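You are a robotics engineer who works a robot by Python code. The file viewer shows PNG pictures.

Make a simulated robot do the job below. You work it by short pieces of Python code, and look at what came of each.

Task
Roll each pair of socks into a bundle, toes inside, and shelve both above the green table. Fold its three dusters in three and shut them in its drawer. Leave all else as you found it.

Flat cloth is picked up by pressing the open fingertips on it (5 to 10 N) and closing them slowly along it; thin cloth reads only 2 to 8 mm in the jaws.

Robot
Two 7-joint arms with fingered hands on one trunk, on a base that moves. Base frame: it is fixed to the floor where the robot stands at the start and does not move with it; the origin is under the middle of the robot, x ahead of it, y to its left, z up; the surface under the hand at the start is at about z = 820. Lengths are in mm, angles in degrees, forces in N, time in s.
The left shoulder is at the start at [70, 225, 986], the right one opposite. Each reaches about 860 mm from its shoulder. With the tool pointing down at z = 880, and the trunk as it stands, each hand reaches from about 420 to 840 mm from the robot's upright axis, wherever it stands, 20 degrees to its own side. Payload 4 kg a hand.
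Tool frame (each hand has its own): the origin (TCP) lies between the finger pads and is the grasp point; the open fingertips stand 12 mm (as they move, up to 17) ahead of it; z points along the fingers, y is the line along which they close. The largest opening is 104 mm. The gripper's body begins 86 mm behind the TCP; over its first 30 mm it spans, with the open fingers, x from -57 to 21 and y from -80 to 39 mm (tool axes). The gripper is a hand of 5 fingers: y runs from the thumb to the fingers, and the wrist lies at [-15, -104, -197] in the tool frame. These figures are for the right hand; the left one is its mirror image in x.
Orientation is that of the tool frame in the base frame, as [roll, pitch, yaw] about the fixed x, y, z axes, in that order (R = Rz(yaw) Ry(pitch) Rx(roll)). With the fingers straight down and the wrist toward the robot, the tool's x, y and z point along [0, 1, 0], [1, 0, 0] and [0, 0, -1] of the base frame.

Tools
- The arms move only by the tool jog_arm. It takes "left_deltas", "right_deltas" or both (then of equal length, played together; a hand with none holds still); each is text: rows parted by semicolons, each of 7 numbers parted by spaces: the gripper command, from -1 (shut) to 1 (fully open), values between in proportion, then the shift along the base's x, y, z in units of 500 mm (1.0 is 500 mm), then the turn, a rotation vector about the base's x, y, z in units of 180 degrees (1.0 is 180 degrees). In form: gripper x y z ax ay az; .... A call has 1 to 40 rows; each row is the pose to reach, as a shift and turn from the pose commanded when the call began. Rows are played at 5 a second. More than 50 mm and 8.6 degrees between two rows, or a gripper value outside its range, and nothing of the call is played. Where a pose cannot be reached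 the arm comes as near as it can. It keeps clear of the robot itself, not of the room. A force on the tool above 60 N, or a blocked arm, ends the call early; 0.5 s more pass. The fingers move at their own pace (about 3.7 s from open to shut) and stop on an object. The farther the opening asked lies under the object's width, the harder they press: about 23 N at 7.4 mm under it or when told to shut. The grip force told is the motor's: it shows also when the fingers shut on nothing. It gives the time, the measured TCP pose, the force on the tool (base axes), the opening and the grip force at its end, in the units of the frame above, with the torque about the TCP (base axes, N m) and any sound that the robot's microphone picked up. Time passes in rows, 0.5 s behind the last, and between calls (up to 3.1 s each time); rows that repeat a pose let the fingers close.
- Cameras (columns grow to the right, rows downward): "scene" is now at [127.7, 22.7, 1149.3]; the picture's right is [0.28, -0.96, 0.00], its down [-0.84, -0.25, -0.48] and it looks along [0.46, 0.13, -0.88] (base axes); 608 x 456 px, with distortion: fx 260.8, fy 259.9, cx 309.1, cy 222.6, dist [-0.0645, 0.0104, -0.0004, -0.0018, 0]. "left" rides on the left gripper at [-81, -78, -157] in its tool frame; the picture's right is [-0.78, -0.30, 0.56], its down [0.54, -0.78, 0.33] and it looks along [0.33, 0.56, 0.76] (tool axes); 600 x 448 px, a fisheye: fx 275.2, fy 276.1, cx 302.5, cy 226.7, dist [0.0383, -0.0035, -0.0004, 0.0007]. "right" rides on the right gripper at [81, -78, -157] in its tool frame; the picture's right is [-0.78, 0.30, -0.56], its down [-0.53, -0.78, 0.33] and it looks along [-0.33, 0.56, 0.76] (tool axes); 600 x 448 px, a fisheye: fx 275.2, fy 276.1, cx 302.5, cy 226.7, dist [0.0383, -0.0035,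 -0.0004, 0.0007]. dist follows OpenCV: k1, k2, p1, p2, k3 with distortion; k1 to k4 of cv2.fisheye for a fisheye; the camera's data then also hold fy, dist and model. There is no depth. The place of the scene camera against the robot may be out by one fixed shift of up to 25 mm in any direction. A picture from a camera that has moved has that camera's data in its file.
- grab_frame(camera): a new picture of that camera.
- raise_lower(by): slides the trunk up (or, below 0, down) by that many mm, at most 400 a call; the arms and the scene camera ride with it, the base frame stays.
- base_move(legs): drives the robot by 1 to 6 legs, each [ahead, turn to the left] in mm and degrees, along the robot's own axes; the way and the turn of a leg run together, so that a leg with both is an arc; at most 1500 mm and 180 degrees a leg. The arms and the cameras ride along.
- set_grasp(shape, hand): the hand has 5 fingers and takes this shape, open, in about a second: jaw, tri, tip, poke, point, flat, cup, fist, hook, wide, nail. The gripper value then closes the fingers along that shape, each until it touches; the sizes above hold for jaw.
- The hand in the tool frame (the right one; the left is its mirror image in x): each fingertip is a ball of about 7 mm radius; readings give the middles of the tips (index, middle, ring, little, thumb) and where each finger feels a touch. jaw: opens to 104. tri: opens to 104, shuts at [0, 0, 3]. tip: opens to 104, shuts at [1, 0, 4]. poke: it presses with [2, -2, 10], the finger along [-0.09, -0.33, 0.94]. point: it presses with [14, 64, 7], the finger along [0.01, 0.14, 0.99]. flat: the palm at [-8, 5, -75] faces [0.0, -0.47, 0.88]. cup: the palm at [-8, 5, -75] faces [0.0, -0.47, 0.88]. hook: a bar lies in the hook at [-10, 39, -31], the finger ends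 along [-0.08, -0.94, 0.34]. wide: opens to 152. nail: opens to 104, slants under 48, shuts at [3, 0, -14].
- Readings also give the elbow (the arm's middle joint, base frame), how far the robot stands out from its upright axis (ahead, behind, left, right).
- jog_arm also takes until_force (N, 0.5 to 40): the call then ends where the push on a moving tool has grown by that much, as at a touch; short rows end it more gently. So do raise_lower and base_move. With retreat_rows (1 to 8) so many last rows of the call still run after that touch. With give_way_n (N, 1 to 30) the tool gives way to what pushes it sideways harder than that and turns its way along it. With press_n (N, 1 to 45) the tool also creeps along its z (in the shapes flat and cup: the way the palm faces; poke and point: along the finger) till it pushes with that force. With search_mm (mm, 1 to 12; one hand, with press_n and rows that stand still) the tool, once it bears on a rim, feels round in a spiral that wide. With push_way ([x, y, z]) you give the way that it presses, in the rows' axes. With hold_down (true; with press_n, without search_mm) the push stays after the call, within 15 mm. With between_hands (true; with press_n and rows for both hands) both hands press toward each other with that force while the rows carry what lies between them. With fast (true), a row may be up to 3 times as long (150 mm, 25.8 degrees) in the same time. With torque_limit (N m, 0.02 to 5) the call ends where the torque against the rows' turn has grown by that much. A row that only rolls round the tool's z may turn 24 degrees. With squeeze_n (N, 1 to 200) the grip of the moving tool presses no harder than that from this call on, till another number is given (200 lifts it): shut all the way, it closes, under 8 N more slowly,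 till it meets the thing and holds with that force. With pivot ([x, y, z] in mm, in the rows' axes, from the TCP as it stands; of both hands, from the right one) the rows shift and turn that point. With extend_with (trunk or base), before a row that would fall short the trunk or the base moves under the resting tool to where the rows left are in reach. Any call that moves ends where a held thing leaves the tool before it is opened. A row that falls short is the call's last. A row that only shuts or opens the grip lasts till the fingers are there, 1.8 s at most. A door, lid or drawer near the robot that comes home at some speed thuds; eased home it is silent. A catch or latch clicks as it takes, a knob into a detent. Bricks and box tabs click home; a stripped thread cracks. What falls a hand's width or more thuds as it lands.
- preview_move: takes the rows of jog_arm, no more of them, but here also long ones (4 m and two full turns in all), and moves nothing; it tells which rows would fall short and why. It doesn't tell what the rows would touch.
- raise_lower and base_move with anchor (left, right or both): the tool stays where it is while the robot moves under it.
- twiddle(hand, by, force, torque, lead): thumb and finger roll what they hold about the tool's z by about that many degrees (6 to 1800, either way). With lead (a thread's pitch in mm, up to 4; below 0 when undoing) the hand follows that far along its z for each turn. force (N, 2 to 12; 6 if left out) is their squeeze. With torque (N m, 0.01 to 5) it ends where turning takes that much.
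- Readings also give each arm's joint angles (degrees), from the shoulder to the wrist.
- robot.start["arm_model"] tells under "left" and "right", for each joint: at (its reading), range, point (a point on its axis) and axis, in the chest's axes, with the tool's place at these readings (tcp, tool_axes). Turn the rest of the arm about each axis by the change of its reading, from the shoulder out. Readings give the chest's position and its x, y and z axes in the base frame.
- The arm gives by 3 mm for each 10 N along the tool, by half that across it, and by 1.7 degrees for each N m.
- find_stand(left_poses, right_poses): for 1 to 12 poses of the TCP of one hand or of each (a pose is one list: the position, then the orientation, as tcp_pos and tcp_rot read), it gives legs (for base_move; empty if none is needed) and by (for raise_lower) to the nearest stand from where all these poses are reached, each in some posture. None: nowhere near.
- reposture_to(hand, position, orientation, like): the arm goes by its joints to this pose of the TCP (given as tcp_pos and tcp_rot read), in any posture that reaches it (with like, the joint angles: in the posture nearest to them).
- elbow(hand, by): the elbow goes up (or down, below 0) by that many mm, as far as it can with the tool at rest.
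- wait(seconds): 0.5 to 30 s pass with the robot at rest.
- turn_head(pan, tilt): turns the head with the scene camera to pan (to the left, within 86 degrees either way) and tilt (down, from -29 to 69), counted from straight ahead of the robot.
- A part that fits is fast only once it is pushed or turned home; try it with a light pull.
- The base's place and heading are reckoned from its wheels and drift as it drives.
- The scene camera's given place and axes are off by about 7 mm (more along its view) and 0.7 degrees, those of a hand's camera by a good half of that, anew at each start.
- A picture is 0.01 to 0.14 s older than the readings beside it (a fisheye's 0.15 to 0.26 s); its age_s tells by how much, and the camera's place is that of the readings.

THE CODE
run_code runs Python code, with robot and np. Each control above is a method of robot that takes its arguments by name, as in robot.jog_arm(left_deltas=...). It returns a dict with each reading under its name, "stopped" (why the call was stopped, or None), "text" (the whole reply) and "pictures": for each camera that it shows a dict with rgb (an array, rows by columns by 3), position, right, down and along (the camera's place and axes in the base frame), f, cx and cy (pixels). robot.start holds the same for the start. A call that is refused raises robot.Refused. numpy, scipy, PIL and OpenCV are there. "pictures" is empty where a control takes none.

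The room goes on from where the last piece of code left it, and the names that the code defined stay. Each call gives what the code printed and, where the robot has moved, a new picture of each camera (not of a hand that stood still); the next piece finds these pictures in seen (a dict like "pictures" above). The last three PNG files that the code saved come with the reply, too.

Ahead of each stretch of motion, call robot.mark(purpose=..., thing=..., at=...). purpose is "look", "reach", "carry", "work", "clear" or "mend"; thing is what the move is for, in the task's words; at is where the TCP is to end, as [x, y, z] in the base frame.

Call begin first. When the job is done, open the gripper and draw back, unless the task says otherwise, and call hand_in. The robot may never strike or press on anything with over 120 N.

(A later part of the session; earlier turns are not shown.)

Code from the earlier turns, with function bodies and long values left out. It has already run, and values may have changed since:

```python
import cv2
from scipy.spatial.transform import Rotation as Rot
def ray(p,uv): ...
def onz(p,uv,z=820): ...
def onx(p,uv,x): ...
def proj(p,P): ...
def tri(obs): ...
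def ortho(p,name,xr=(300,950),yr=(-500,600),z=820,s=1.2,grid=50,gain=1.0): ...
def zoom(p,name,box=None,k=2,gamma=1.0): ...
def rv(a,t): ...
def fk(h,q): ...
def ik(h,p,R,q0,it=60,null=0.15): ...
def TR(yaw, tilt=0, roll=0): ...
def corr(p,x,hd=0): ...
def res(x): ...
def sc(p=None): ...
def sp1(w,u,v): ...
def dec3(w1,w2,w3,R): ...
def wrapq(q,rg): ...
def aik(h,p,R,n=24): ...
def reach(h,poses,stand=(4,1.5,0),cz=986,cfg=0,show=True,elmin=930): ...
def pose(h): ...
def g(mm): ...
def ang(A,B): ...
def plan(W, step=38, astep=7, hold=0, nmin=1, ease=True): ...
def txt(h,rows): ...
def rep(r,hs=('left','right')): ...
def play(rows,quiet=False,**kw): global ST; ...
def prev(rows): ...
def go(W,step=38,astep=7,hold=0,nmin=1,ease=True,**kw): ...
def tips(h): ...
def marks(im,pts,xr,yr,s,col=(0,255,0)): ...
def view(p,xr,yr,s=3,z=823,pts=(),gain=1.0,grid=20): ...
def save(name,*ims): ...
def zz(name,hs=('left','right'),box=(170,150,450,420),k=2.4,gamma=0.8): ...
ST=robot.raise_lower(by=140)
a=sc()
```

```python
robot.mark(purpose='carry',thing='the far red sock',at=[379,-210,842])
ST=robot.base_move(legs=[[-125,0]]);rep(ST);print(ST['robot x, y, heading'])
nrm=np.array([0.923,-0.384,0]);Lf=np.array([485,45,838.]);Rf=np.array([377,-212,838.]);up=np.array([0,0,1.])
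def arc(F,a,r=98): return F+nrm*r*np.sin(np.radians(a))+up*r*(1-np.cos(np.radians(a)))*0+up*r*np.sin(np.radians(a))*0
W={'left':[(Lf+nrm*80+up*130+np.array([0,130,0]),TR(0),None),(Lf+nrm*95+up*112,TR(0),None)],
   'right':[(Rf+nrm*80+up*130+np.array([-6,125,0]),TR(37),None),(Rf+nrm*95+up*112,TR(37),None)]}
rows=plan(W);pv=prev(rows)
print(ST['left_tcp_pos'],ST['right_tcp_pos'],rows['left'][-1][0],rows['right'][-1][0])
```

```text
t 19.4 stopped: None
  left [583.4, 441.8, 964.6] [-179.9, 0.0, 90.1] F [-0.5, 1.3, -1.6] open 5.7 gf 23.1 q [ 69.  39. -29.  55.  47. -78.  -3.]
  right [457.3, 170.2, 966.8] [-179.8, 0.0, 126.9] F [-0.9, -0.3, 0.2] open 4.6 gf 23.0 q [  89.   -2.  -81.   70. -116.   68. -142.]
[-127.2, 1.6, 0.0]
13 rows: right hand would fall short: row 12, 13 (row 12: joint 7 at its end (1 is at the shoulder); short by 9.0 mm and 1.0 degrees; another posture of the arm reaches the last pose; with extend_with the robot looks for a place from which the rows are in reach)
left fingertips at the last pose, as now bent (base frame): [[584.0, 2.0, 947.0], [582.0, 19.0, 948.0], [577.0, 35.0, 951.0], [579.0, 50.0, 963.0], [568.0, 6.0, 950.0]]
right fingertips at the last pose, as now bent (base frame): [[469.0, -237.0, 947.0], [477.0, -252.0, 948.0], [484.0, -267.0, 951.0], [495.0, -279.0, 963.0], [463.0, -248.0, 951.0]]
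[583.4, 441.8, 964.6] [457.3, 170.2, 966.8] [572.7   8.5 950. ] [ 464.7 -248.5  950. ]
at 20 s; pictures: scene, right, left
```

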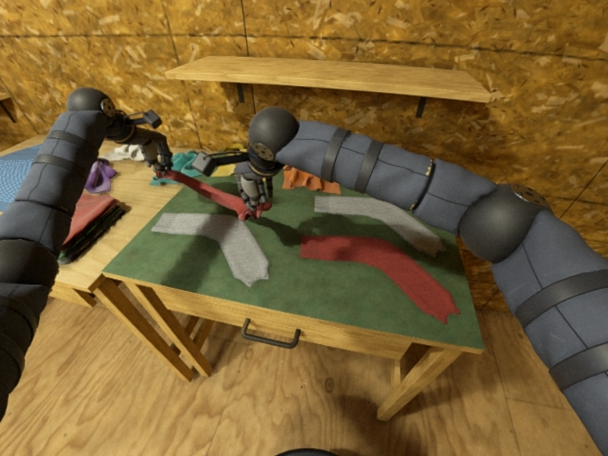

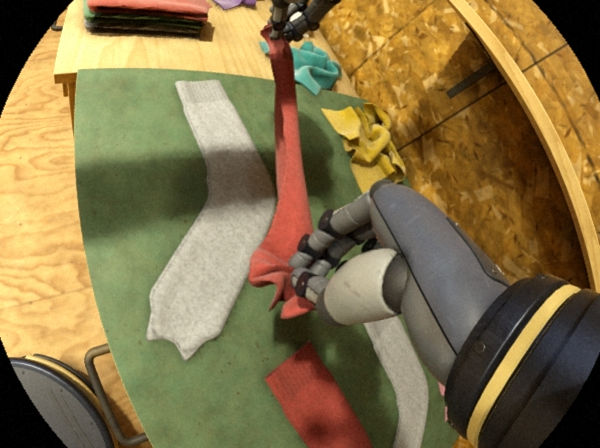

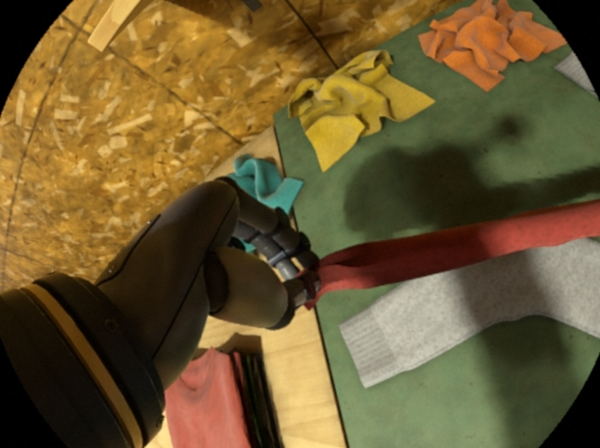

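```python
a=sc();save('a.png',view(a,(260,600),(-330,120),s=2,z=822,grid=50))
def laypath(yaw,tilt):
    L=[(Lf+nrm*80+up*128+np.array([0,130,0]),TR(0),None)];Rr=[(Rf+nrm*80+up*128+np.array([-6,125,0]),TR(yaw,tilt),None)]
    for n_,z_ in ((98,108),(88,78),(50,38),(0,2)):
        L.append((Lf+nrm*n_+up*z_,TR(0),None));Rr.append((Rf+nrm*n_+up*z_,TR(yaw,tilt),None))
    return L,Rr
for yw,tl in ((28,0),(25,0),(30,-15),(37,-25)):
    L,Rr=laypath(yw,tl);print(yw,tl);pv=prev(plan({'left':L,'right':Rr}))
```

```text
28 0
17 rows: every row is in reach
left fingertips at the last pose, as now bent (base frame): [[496.0, 39.0, 837.0], [494.0, 56.0, 838.0], [489.0, 72.0, 841.0], [491.0, 87.0, 853.0], [480.0, 43.0, 840.0]]
right fingertips at the last pose, as now bent (base frame): [[383.0, -202.0, 837.0], [389.0, -218.0, 838.0], [393.0, -234.0, 841.0], [402.0, -247.0, 853.0], [375.0, -211.0, 841.0]]
25 0
17 rows: every row is in reach
left fingertips at the last pose, as now bent (base frame): [[496.0, 39.0, 837.0], [494.0, 56.0, 838.0], [489.0, 72.0, 841.0], [491.0, 87.0, 853.0], [480.0, 43.0, 840.0]]
right fingertips at the last pose, as now bent (base frame): [[383.0, -202.0, 837.0], [389.0, -218.0, 838.0], [392.0, -235.0, 841.0], [400.0, -248.0, 853.0], [375.0, -211.0, 841.0]]
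30 -15
17 rows: every row is in reach
left fingertips at the last pose, as now bent (base frame): [[496.0, 39.0, 837.0], [494.0, 56.0, 838.0], [489.0, 72.0, 841.0], [491.0, 87.0, 853.0], [480.0, 43.0, 840.0]]
right fingertips at the last pose, as now bent (base frame): [[383.0, -201.0, 840.0], [390.0, -217.0, 840.0], [394.0, -233.0, 842.0], [401.0, -248.0, 854.0], [375.0, -211.0, 841.0]]
37 -25
17 rows: right hand would fall short: row 12, 13 (row 12: joint 7 at its end (1 is at the shoulder); short by 10.0 mm and 1.0 degrees; another posture of the arm reaches the last pose; with extend_with the robot looks for a place from which the rows are in reach)
left fingertips at the last pose, as now bent (base frame): [[496.0, 39.0, 837.0], [494.0, 56.0, 838.0], [489.0, 72.0, 841.0], [491.0, 87.0, 853.0], [480.0, 43.0, 840.0]]
right fingertips at the last pose, as now bent (base frame): [[382.0, -200.0, 842.0], [390.0, -215.0, 842.0], [396.0, -231.0, 843.0], [403.0, -246.0, 855.0], [375.0, -211.0, 841.0]]
at 20 s; pictures: scene, a.png
```

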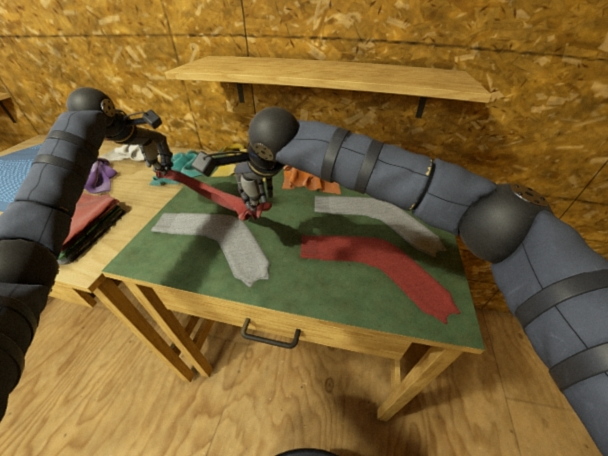

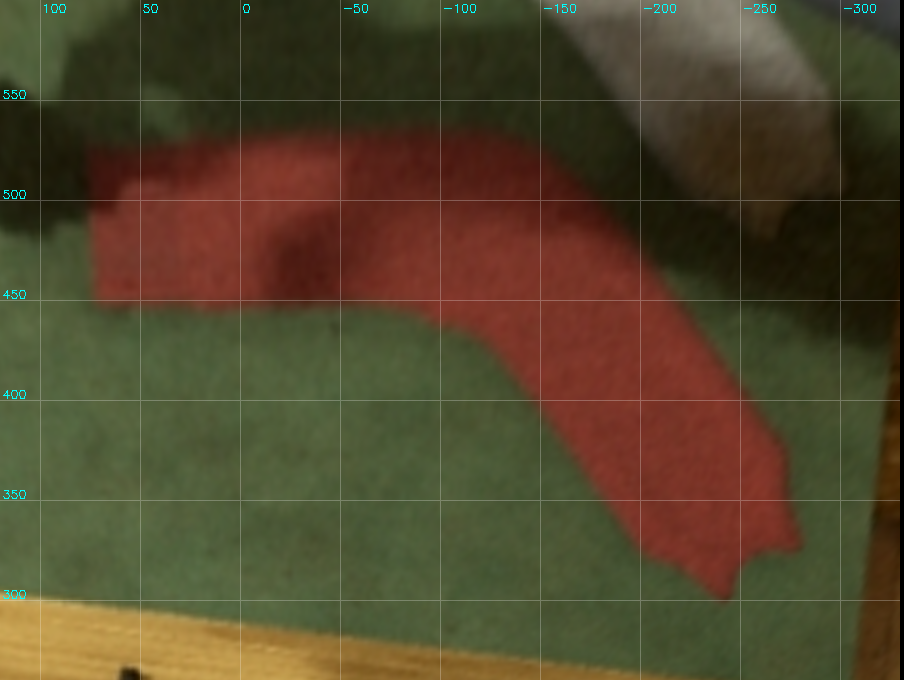

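```python
L,Rr=laypath(28,0)
r=go({'left':L[:2],'right':Rr[:2]})
a=sc();zoom(a,'a.png',(200,130,500,360),4)
```

```text
t 23.5 stopped: None
  left [574.1, 7.3, 946.9] [180.0, -0.1, 90.2] F [-1.5, 0.1, -2.1] open 5.7 gf 23.5 q [ 70.   0. -46.  63.  24. -87.  40.]
  right [466.3, -249.8, 946.9] [179.8, 0.0, 118.1] F [0.3, 0.8, 1.1] open 2.3 gf 22.3 q [  81.   58.  -75.   99. -102.   62. -167.]
  > left joints allow a turn about the tool's z of: [80.0, -50.0]
  > right joints allow a turn about the tool's z of: [350.0, 0.0]
at 24 s; pictures: scene, right, left, a.png
```

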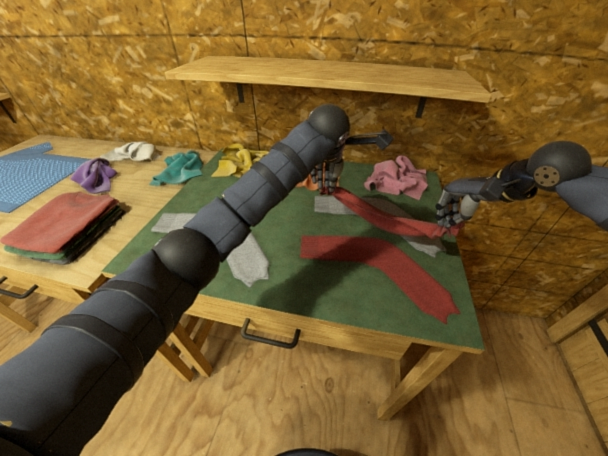

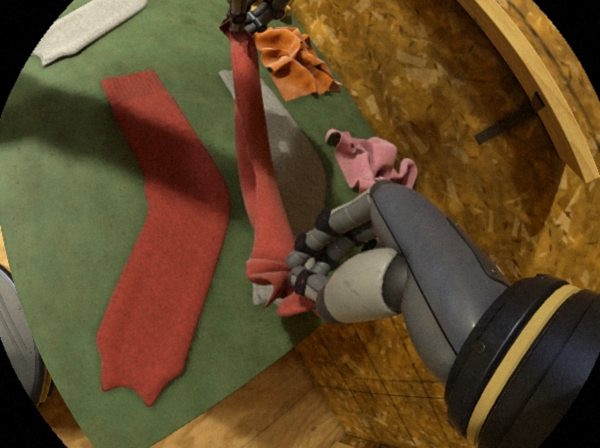

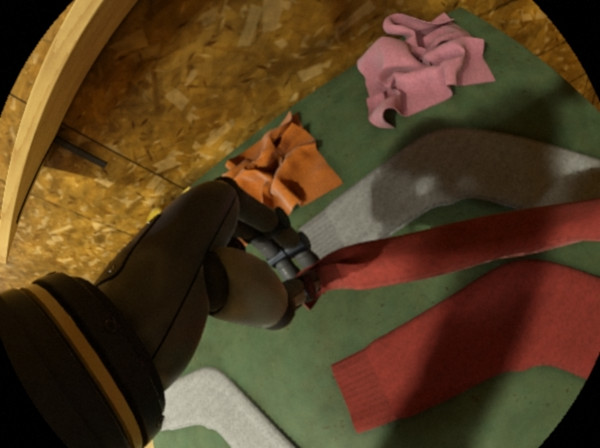

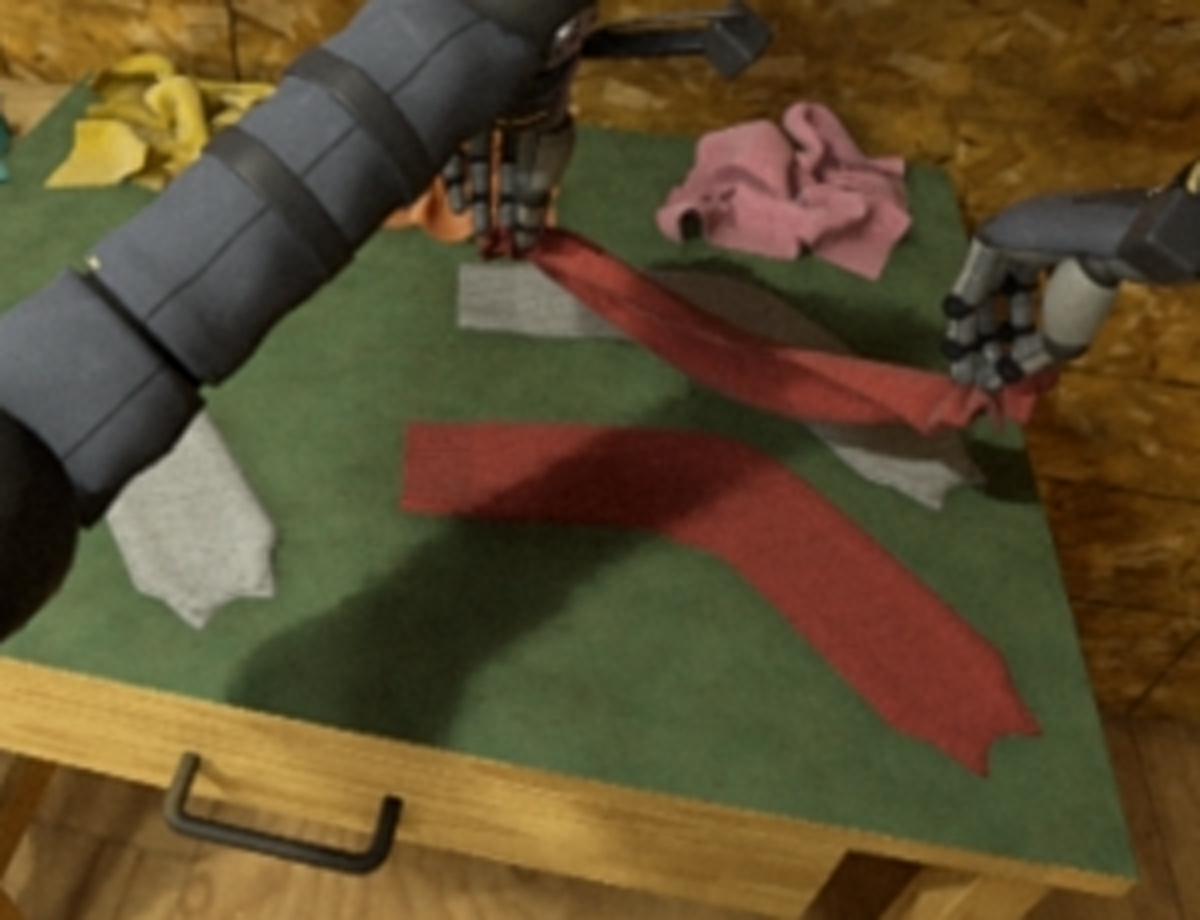

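```python
def onplane(p,uv,P,n):
    d=ray(p,uv);t=((np.array(P)-p['position'])@n)/(d@n);return p['position']+d*t[:,None]
pl=pose('left')[0]
print(onplane(a,[(200+x/4,130+y/4) for x,y in [(680,365),(740,402),(800,418),(860,425),(700,320),(780,348)]],pl,nrm))
print(onplane(seen['right'],[(235,120),(238,170),(244,215)],pl,nrm))
print(onplane(seen['left'],[(400,283),(480,266),(560,250)],pl,nrm))
```

```text
[[ 530.9  -96.6  881.9]
 [ 514.9 -135.   868.4]
 [ 500.6 -169.3  871.7]
 [ 487.6 -200.5  881.7]
 [ 528.6 -102.   921.1]
 [ 509.7 -147.5  919.1]]
[[ 530.8  -96.7  905.5]
 [ 511.5 -143.1  891.1]
 [ 494.6 -183.7  883.7]]
[[ 554.2  -40.6  882.6]
 [ 529.4 -100.1  901.3]
 [ 506.5 -155.2  901.2]]
at 24 s; pictures: none, as the robot has not moved
```

```python
pp=((104,60),(88,34),(45,13),(0,1))
r=go({'left':[(Lf+nrm*n_+up*z_,None,None) for n_,z_ in pp],'right':[(Rf+nrm*n_+up*z_,None,None) for n_,z_ in pp]},step=20)
a=sc();save('a.png',view(a,(260,600),(-330,120),s=2,z=826,grid=50))
```

```text
t 26.8 stopped: None
  left [484.9, 45.2, 838.8] [180.0, 0.0, 90.2] F [0.5, 0.8, -2.2] open 5.7 gf 23.0 q [ 50.  14. -50.  91.  19. -89.  49.]
  right [376.8, -211.7, 839.1] [179.8, 0.0, 118.1] F [0.6, -1.5, 0.9] open 2.3 gf 23.4 q [  67.   64.  -80.  118. -123.   53. -147.]
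  > left joints allow a turn about the tool's z of: [130.0, -50.0]
  > right joints allow a turn about the tool's z of: [330.0, -10.0]
at 28 s; pictures: scene, right, left, a.png
```

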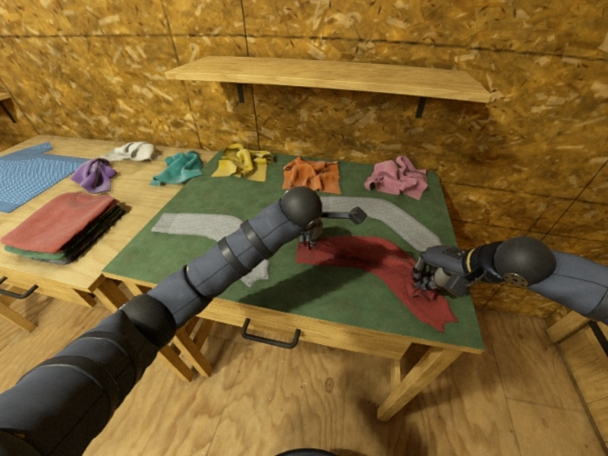

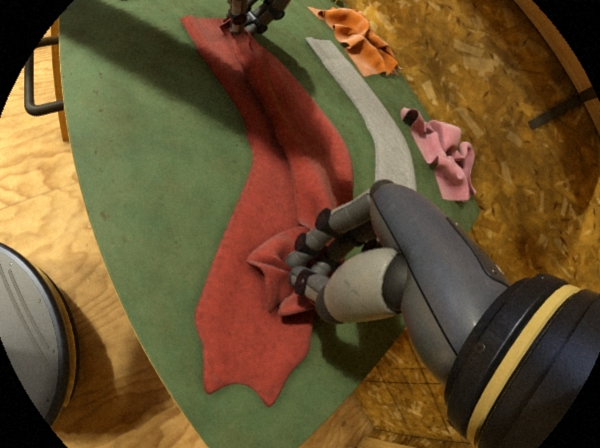

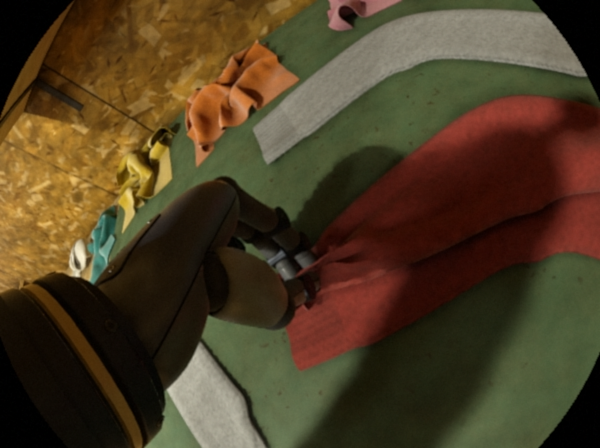

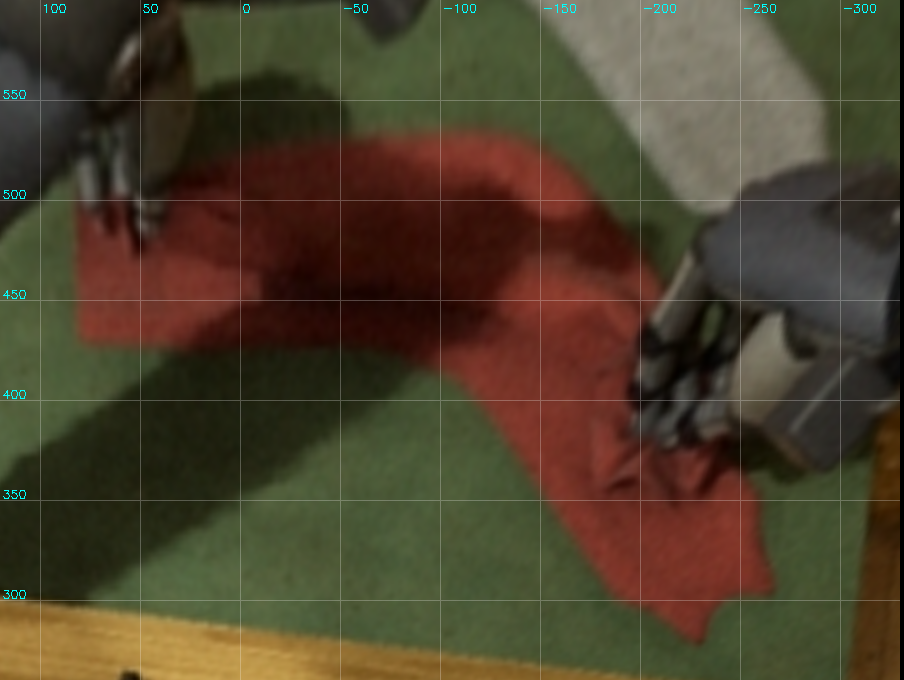

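```python
d37=np.array([np.cos(np.radians(37)),np.sin(np.radians(37)),0])
r=go({'left':[((470,48,842),None,None),((467,48,835.5),None,None)],'right':[((362,-201,842),TR(33),None),((358,-199,835.5),TR(35),None)]},step=12,ease=False)
robot.mark(purpose='clear',thing='the far red sock',at=[337,-215,836])
r=go({'left':[(None,None,g(54))],'right':[(np.array([358,-199,835.5])-26*d37,None,g(56))]},nmin=10,ease=False,hold=1)
zz('a.png')
```

```text
t 28.6 stopped: None
  left [466.9, 47.4, 836.6] [179.9, 0.0, 90.2] F [0.4, 1.4, -1.6] open 5.7 gf 23.0 q [ 49.  15. -50.  95.  18. -91.  50.]
  right [358.4, -199.7, 836.2] [-180.0, 0.0, 124.9] F [1.4, -0.7, 2.8] open 2.3 gf 23.2 q [  67.   65.  -80.  120. -120.   51. -153.]
  > left joints allow a turn about the tool's z of: [140.0, -120.0]
  > right joints allow a turn about the tool's z of: [340.0, -10.0]
t 31.6 stopped: None
  left [466.9, 47.6, 836.3] [180.0, 0.0, 90.2] F [0.0, 0.6, -1.3] open 52.4 gf 0.0 q [ 49.  15. -50.  95.  18. -91.  50.]
  right [337.0, -214.0, 835.2] [179.9, 0.0, 124.8] F [1.2, 1.4, 1.8] open 58.1 gf 0.1 q [  65.   69.  -80.  124. -120.   49. -153.]
  > left joints allow a turn about the tool's z of: [140.0, -120.0]
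  > right joints allow a turn about the tool's z of: [340.0, -10.0]
at 32 s; pictures: scene, right, left, a.png
```

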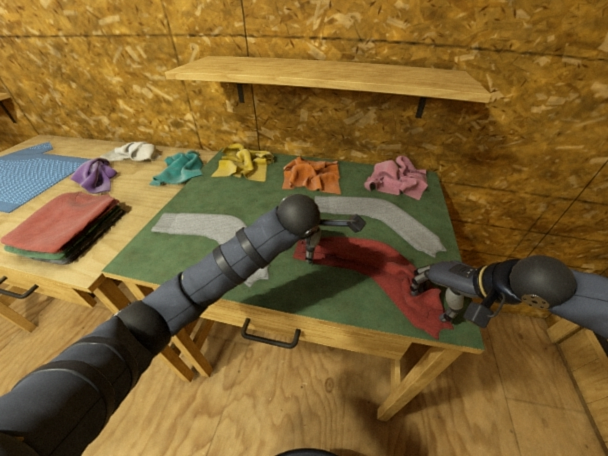

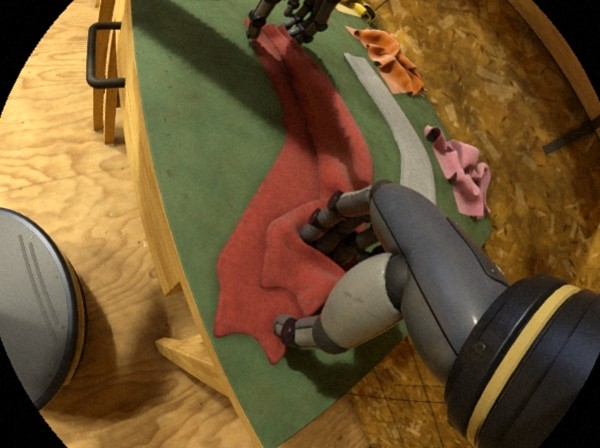

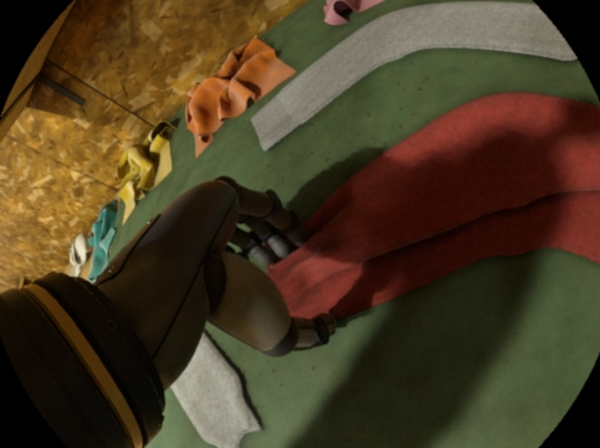

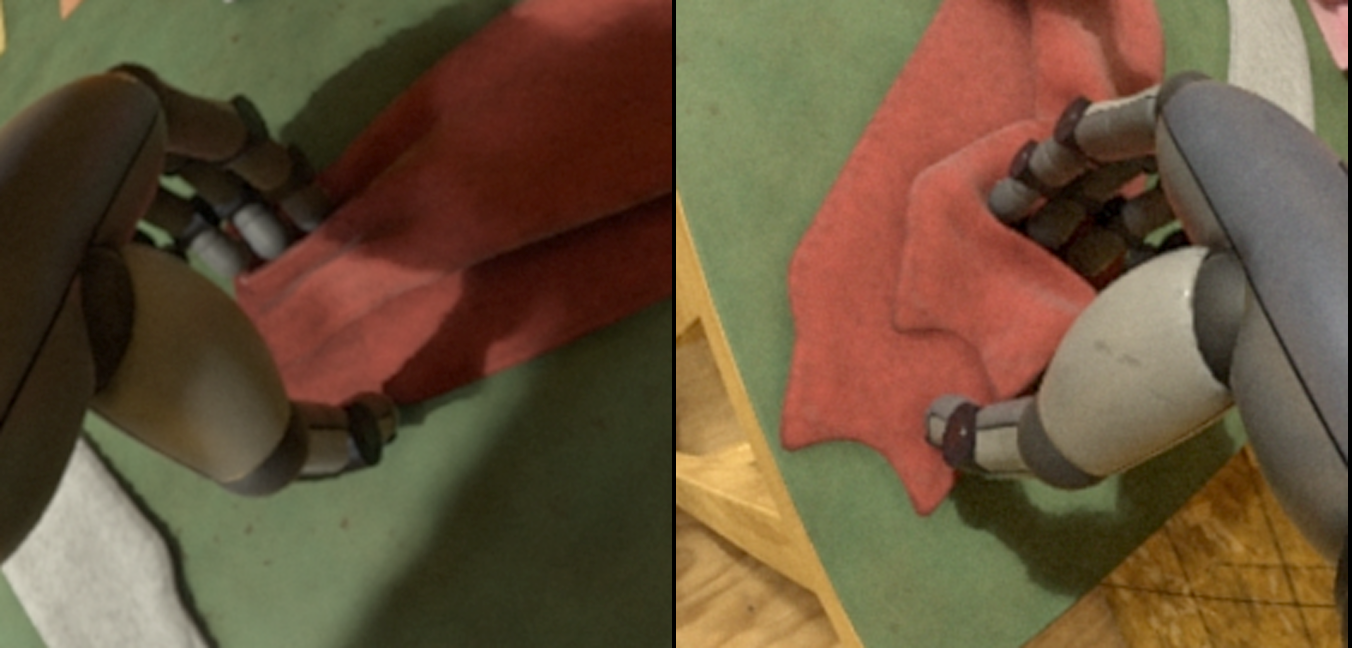

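```python
rows=plan({'left':[((467,52,880),None,None),((440,190,930),TR(-20),None),((420,300,940),TR(-40),None)],'right':[((336,-214,862),TR(35,-5),None),((330,-220,885),TR(35,-20),None),((325,-225,892),TR(35,-35),None)]})
pv=prev(rows)
robot.mark(purpose='clear',thing='the far red sock',at=[325,-225,892])
r=play(rows)
a=sc();save('a.png',view(a,(240,600),(-330,120),s=2,z=826,grid=50));save('b.png',view(seen['right'],(240,600),(-330,120),s=2.5,z=826,grid=50))
zoom(seen['right'],'c.png',k=2)
```

```text
10 rows: every row is in reach
left fingertips at the last pose, as now bent (base frame): [[443.0, 274.0, 936.0], [454.0, 287.0, 937.0], [465.0, 298.0, 940.0], [476.0, 308.0, 952.0], [394.0, 322.0, 937.0]]
right fingertips at the last pose, as now bent (base frame): [[348.0, -202.0, 909.0], [358.0, -215.0, 909.0], [364.0, -231.0, 911.0], [369.0, -247.0, 922.0], [303.0, -241.0, 869.0]]
t 35.4 stopped: None
  left [420.6, 300.2, 940.0] [179.9, 0.3, 50.1] F [0.7, 1.6, -1.8] open 52.4 gf 0.1 q [ 44.  52. -22. 101.  75. -84. -12.]
  right [325.3, -225.3, 891.7] [145.1, 0.2, 125.4] F [0.8, 1.0, 0.6] open 56.2 gf 0.1 q [ -21.   74.   -1.  133. -142.   14. -153.]
  > left joints allow a turn about the tool's z of: [150.0, -180.0]
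  > right joints allow a turn about the tool's z of: [40.0, -10.0]
at 35 s; pictures: scene, right, left, a.png, b.png, c.png
```

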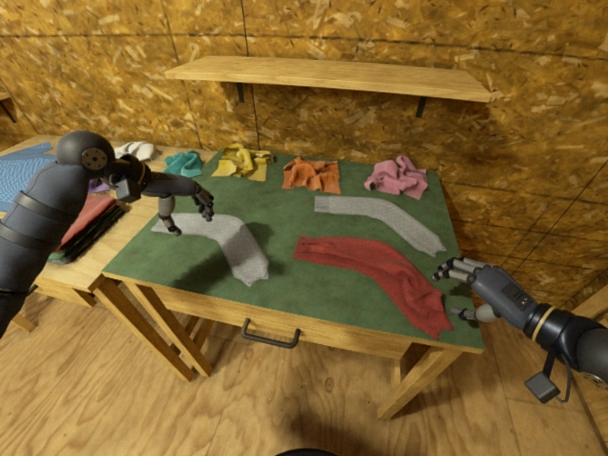

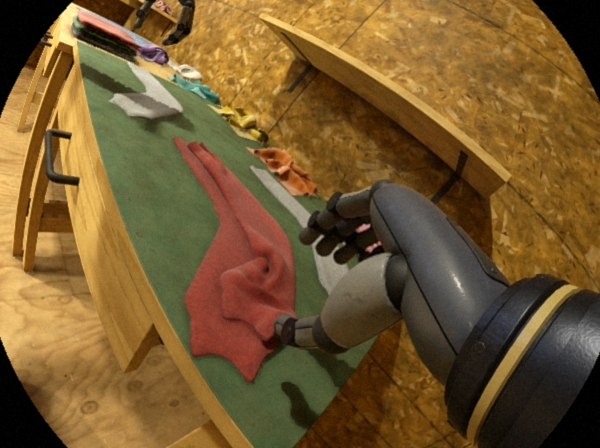

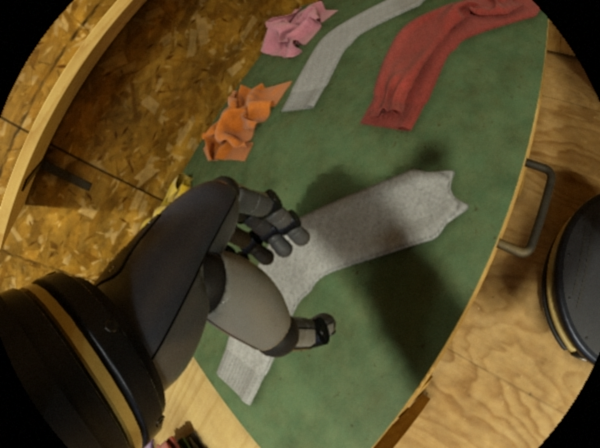

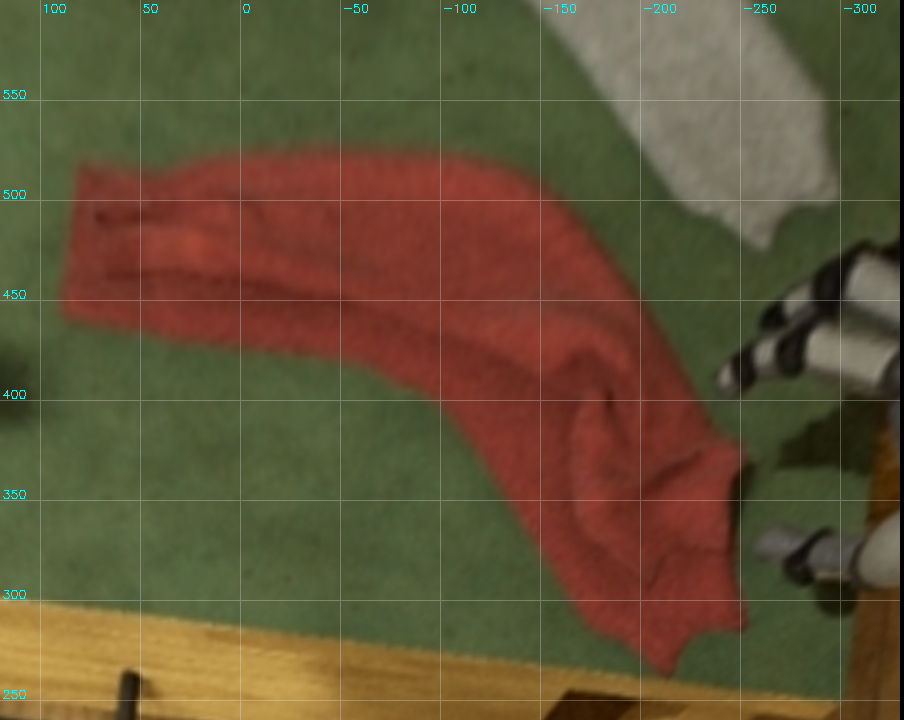

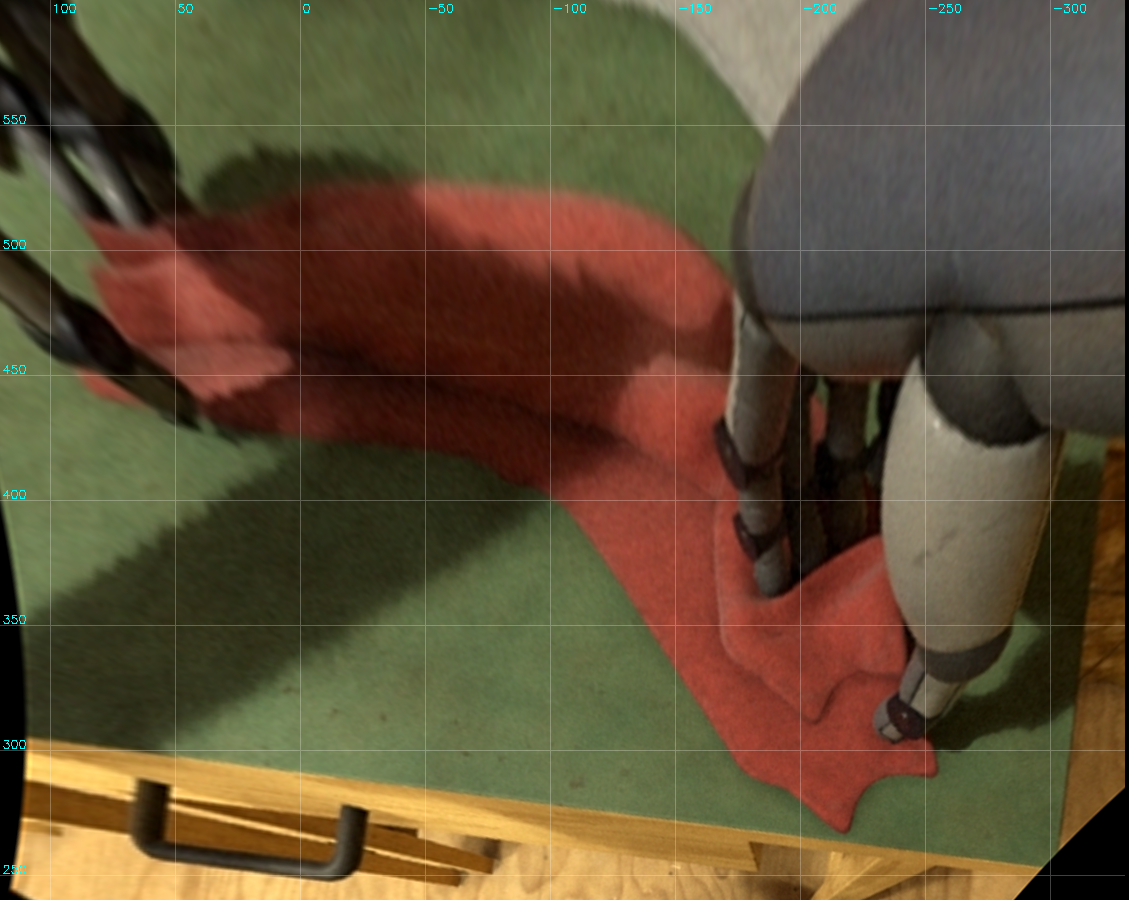

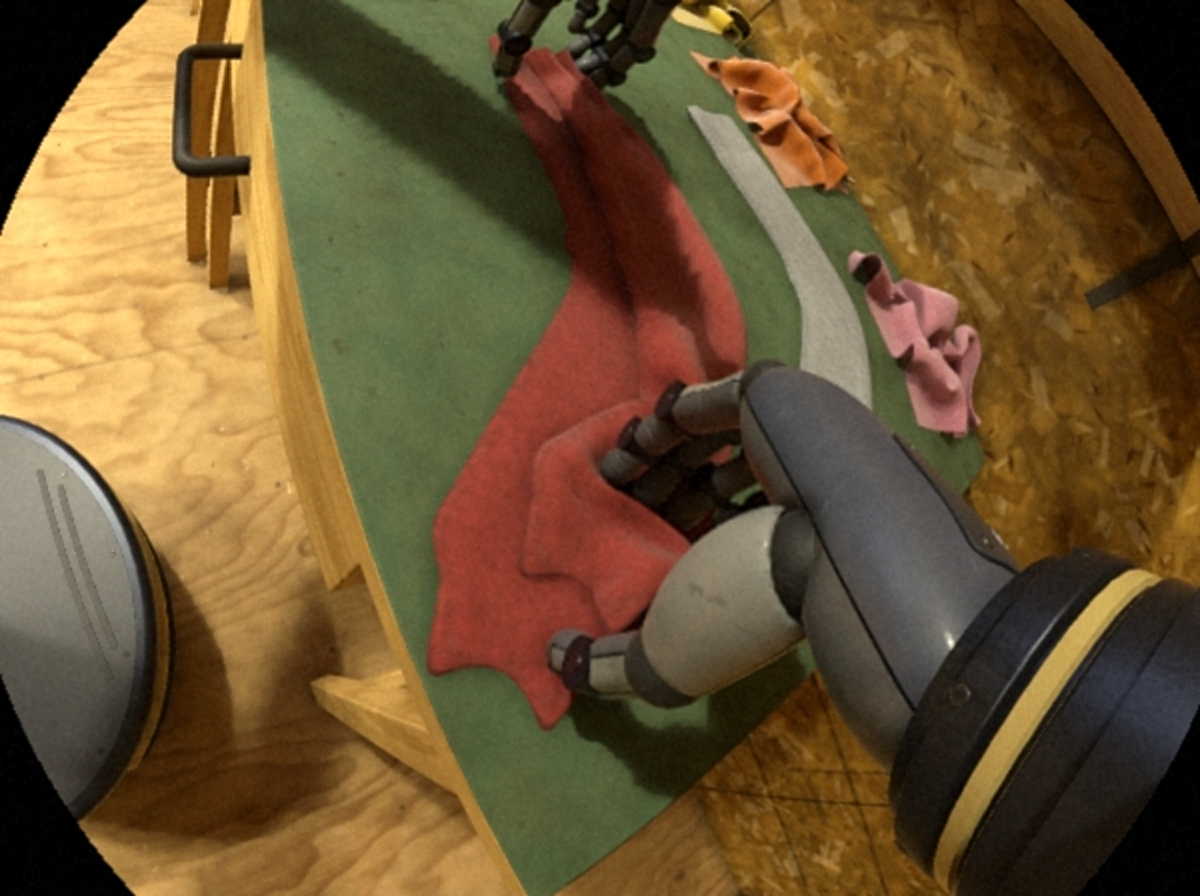

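```python
def cam(h): return robot.grab_frame(camera=h)['pictures'][h]
def toworld(P):
    c=np.array(ST['chest position']);A=np.array(ST['chest axes']).T;return c+P@A.T
def tochest(p,R):
    c=np.array(ST['chest position']);A=np.array(ST['chest axes']).T;return A.T@(np.array(p)-c),A.T@R
def sweep(h,q0,q1,n=12):
    sx=1 if h=='right' else -1
    hp=np.vstack([np.array(ST[h+'_fingertips']),[[sx*81,-78,-157],[-15*sx,-104,-197],[-57*sx,39,-86],[-57*sx,-80,-100]]])
    for t in np.linspace(0,1,n):
        P,R,pts,_=fk(h,np.array(q0)*(1-t)+np.array(q1)*t);w=toworld(P+hp@R.T)
        print('%.2f'%t,toworld(P).round(),'lowest',w[w[:,2].argmin()].round(),'cam',w[5].round(),'elbow',toworld(pts[3]).round())
def dv(a): return np.array([np.cos(np.radians(a)),np.sin(np.radians(a)),0])
sol,d=aik('right',*tochest([315,-215,900],TR(31)),n=36)
sol=[s for s in sol if s[1][4]>0];sol.sort(key=lambda s:-s[0])
for s in sol[:8]:print(round(s[0]),s[1].round(),toworld(s[2]).round())
q0=np.array(ST['right_joint angles'])
b=min(sol[:8],key=lambda s:np.abs(s[1][:3]-[30,75,-40]).sum());print(b[1]);sweep('right',q0,b[1])
pr=cam('right');save('b.png',view(pr,(240,460),(-300,-80),s=4,z=826,grid=20));zoom(pr,'c.png',(130,200,370,420),4)
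```

```text
12 [ 40.  65. -38. 132.  63. -72.  26.] [  49. -520. 1020.]
12 [ 30.  58. -25. 132.  60. -80.  21.] [  49. -500.  975.]
12 [ 25.  50. -16. 132.  57. -88.  16.] [  51. -473.  934.]
12 [ 22.  41. -10. 132.  54. -96.  11.] [  54. -439.  898.]
12 [  20.   32.   -4.  132.   49. -103.    5.] [  59. -399.  869.]
12 [-35. 131.  15. 132.  56. -21.  64.] [  85. -468. 1296.]
12 [-40. 123.  24. 132.  62. -29.  53.] [  76. -497. 1257.]
12 [-49. 115.  36. 132.  65. -38.  45.] [  68. -518. 1213.]
[ 39.7  65.5 -38.4 131.9  62.8 -71.5  25.6]
0.00 [ 325. -225.  892.] lowest [ 303. -241.  869.] cam [ 153. -248.  975.] elbow [ -71. -543. 1033.]
0.09 [ 318. -182.  944.] lowest [ 289. -184.  923.] cam [ 167. -251. 1044.] elbow [ -63. -541. 1027.]
0.18 [ 322. -166. 1011.] lowest [ 239. -264.  955.] cam [ 195. -284. 1096.] elbow [ -55. -539. 1021.]
0.27 [ 338. -179. 1074.] lowest [ 355. -251.  992.] cam [ 228. -332. 1115.] elbow [ -46. -538. 1017.]
0.36 [ 364. -214. 1116.] lowest [ 355. -232. 1008.] cam [ 260. -376. 1098.] elbow [ -36. -536. 1013.]
0.45 [ 395. -258. 1128.] lowest [ 358. -219. 1032.] cam [ 281. -396. 1056.] elbow [ -25. -534. 1010.]
0.55 [ 422. -296. 1108.] lowest [ 285. -387. 1006.] cam [ 285. -387. 1006.] elbow [ -13. -532. 1008.]
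0.64 [ 439. -317. 1064.] lowest [ 273. -351.  970.] cam [ 273. -351.  970.] elbow [  -1. -529. 1008.]
0.73 [ 438. -314. 1008.] lowest [ 251. -301.  959.] cam [ 251. -301.  959.] elbow [  11. -527. 1009.]
0.82 [ 415. -291.  955.] lowest [ 396. -320.  949.] cam [ 227. -252.  976.] elbow [  24. -525. 1011.]
0.91 [ 373. -254.  917.] lowest [ 347. -278.  909.] cam [ 211. -212. 1013.] elbow [  37. -522. 1015.]
1.00 [ 315. -215.  900.] lowest [ 342. -192.  895.] cam [ 206. -186. 1057.] elbow [  49. -520. 1020.]
at 35 s; pictures: b.png, c.png
```

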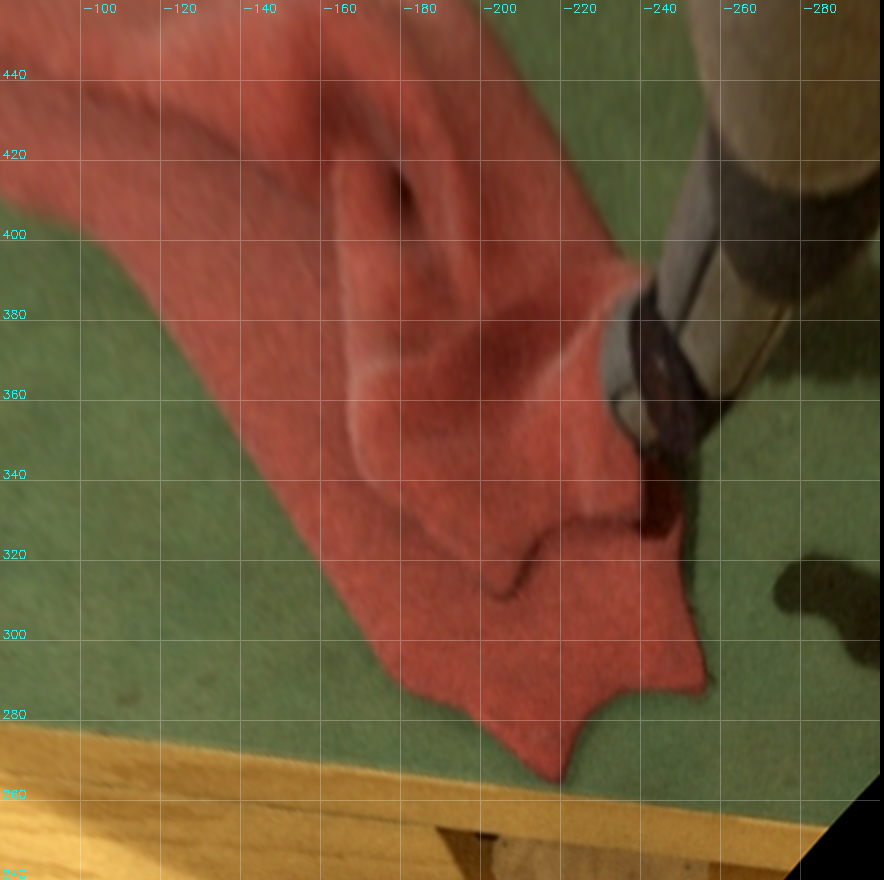

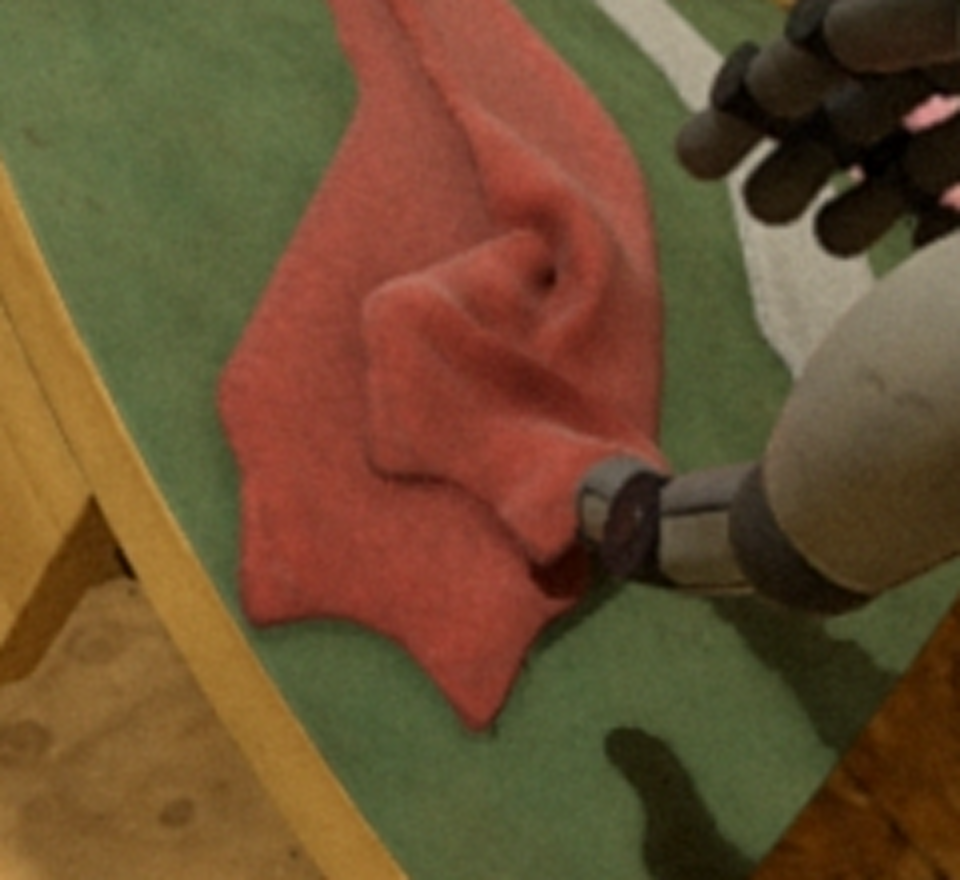

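```python
def eul(R): return Rot.from_matrix(R).as_euler('xyz',degrees=True).tolist()
robot.mark(purpose='reach',thing='the toes of the red socks',at=[318,-211,872])
try:
    ST=robot.reposture_to(hand='right',position=[318,-211,872],orientation=eul(TR(31)),like=[30,62,-30,131,58,-72,24]);rep(ST)
except robot.Refused as e: print('refused',e)
```

```text
t 40.4 stopped: None
  left [420.6, 300.1, 939.6] [-180.0, 0.2, 50.2] F [0.3, 1.8, -0.8] open 52.4 gf 0.0 q [ 44.  52. -22. 101.  75. -84. -12.]
  right [317.6, -210.6, 871.9] [179.8, -0.1, 120.8] F [1.4, -0.9, -0.6] open 56.2 gf 0.1 q [ 29.  60. -32. 131.  57. -73.  23.]
at 40 s; pictures: scene, right
```

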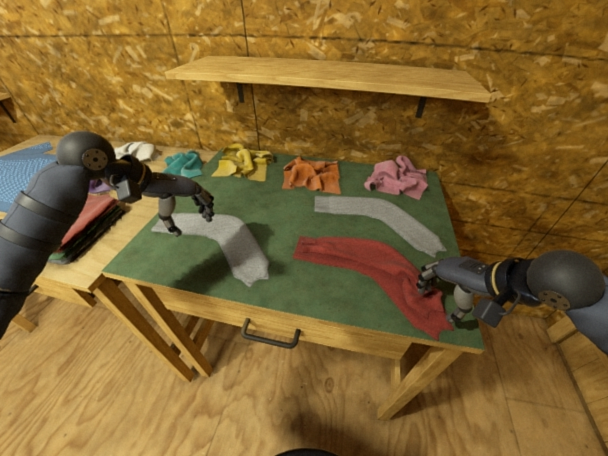

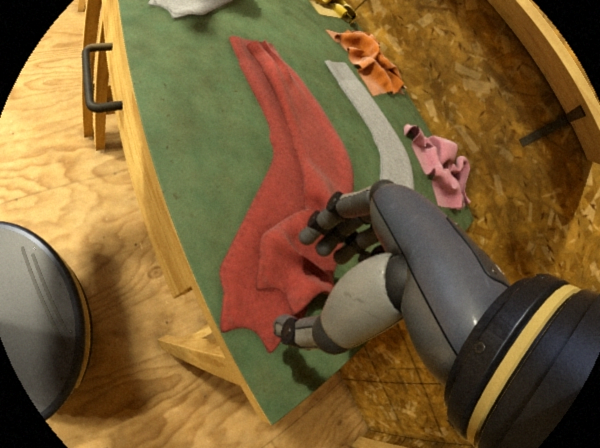

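```python
d=dv(31);c0=np.array([318,-211,0.])
robot.mark(purpose='reach',thing='the toes of the red socks',at=[318,-211,835])
r=go({'right':[(c0+up*838,TR(31,-3),g(42))]},step=12,quiet=True)
r=go({'right':[(None,None,None)]},nmin=4,press_n=6)
print(tips('right'))
p=pose('right')[0]
robot.mark(purpose='work',thing='the toes of the red socks',at=list(p+18*d))
r=go({'right':[(p+18*d,None,-1)]},nmin=9,ease=False,hold=2,press_n=6)
print(tips('right'));zoom(cam('right'),'c.png',(170,170,430,400),4)
```

```text
t 43.2 stopped: None
  right [319.0, -211.6, 834.2] [177.1, 0.4, 121.2] F [-0.2, 0.4, 5.5] open 42.2 gf 0.1 q [ 22.  61. -32. 130.  50. -64.  22.]
  > left_mean force: [-0.2, 1.84, 0.2]
  > right_mean force: [-0.21, 0.03, 2.58]
  > right joints allow a turn about the tool's z of: [70.0, -210.0]
[[ 339.7 -192.1  831.3]
 [ 349.2 -206.9  831.9]
 [ 357.9 -220.1  835.4]
 [ 367.3 -232.3  848.5]
 [ 293.5 -226.6  830.3]]
t 46.1 stopped: None
  right [334.5, -201.3, 834.7] [176.9, 0.3, 121.2] F [-0.9, -0.3, 5.4] open 0.0 gf 23.4 q [ 25.  57. -34. 127.  50. -66.  21.]
  > left_mean force: [-0.11, 1.75, -0.62]
  > right_mean force: [-0.27, -0.86, 6.2]
  > right joints allow a turn about the tool's z of: [70.0, -210.0]
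[[ 333.3 -193.7  830.5]
 [ 342.9 -208.4  831.4]
 [ 348.3 -224.5  834.8]
 [ 357.3 -237.3  846.6]
 [ 325.9 -206.6  830.3]]
at 47 s; pictures: scene, right, c.png
```

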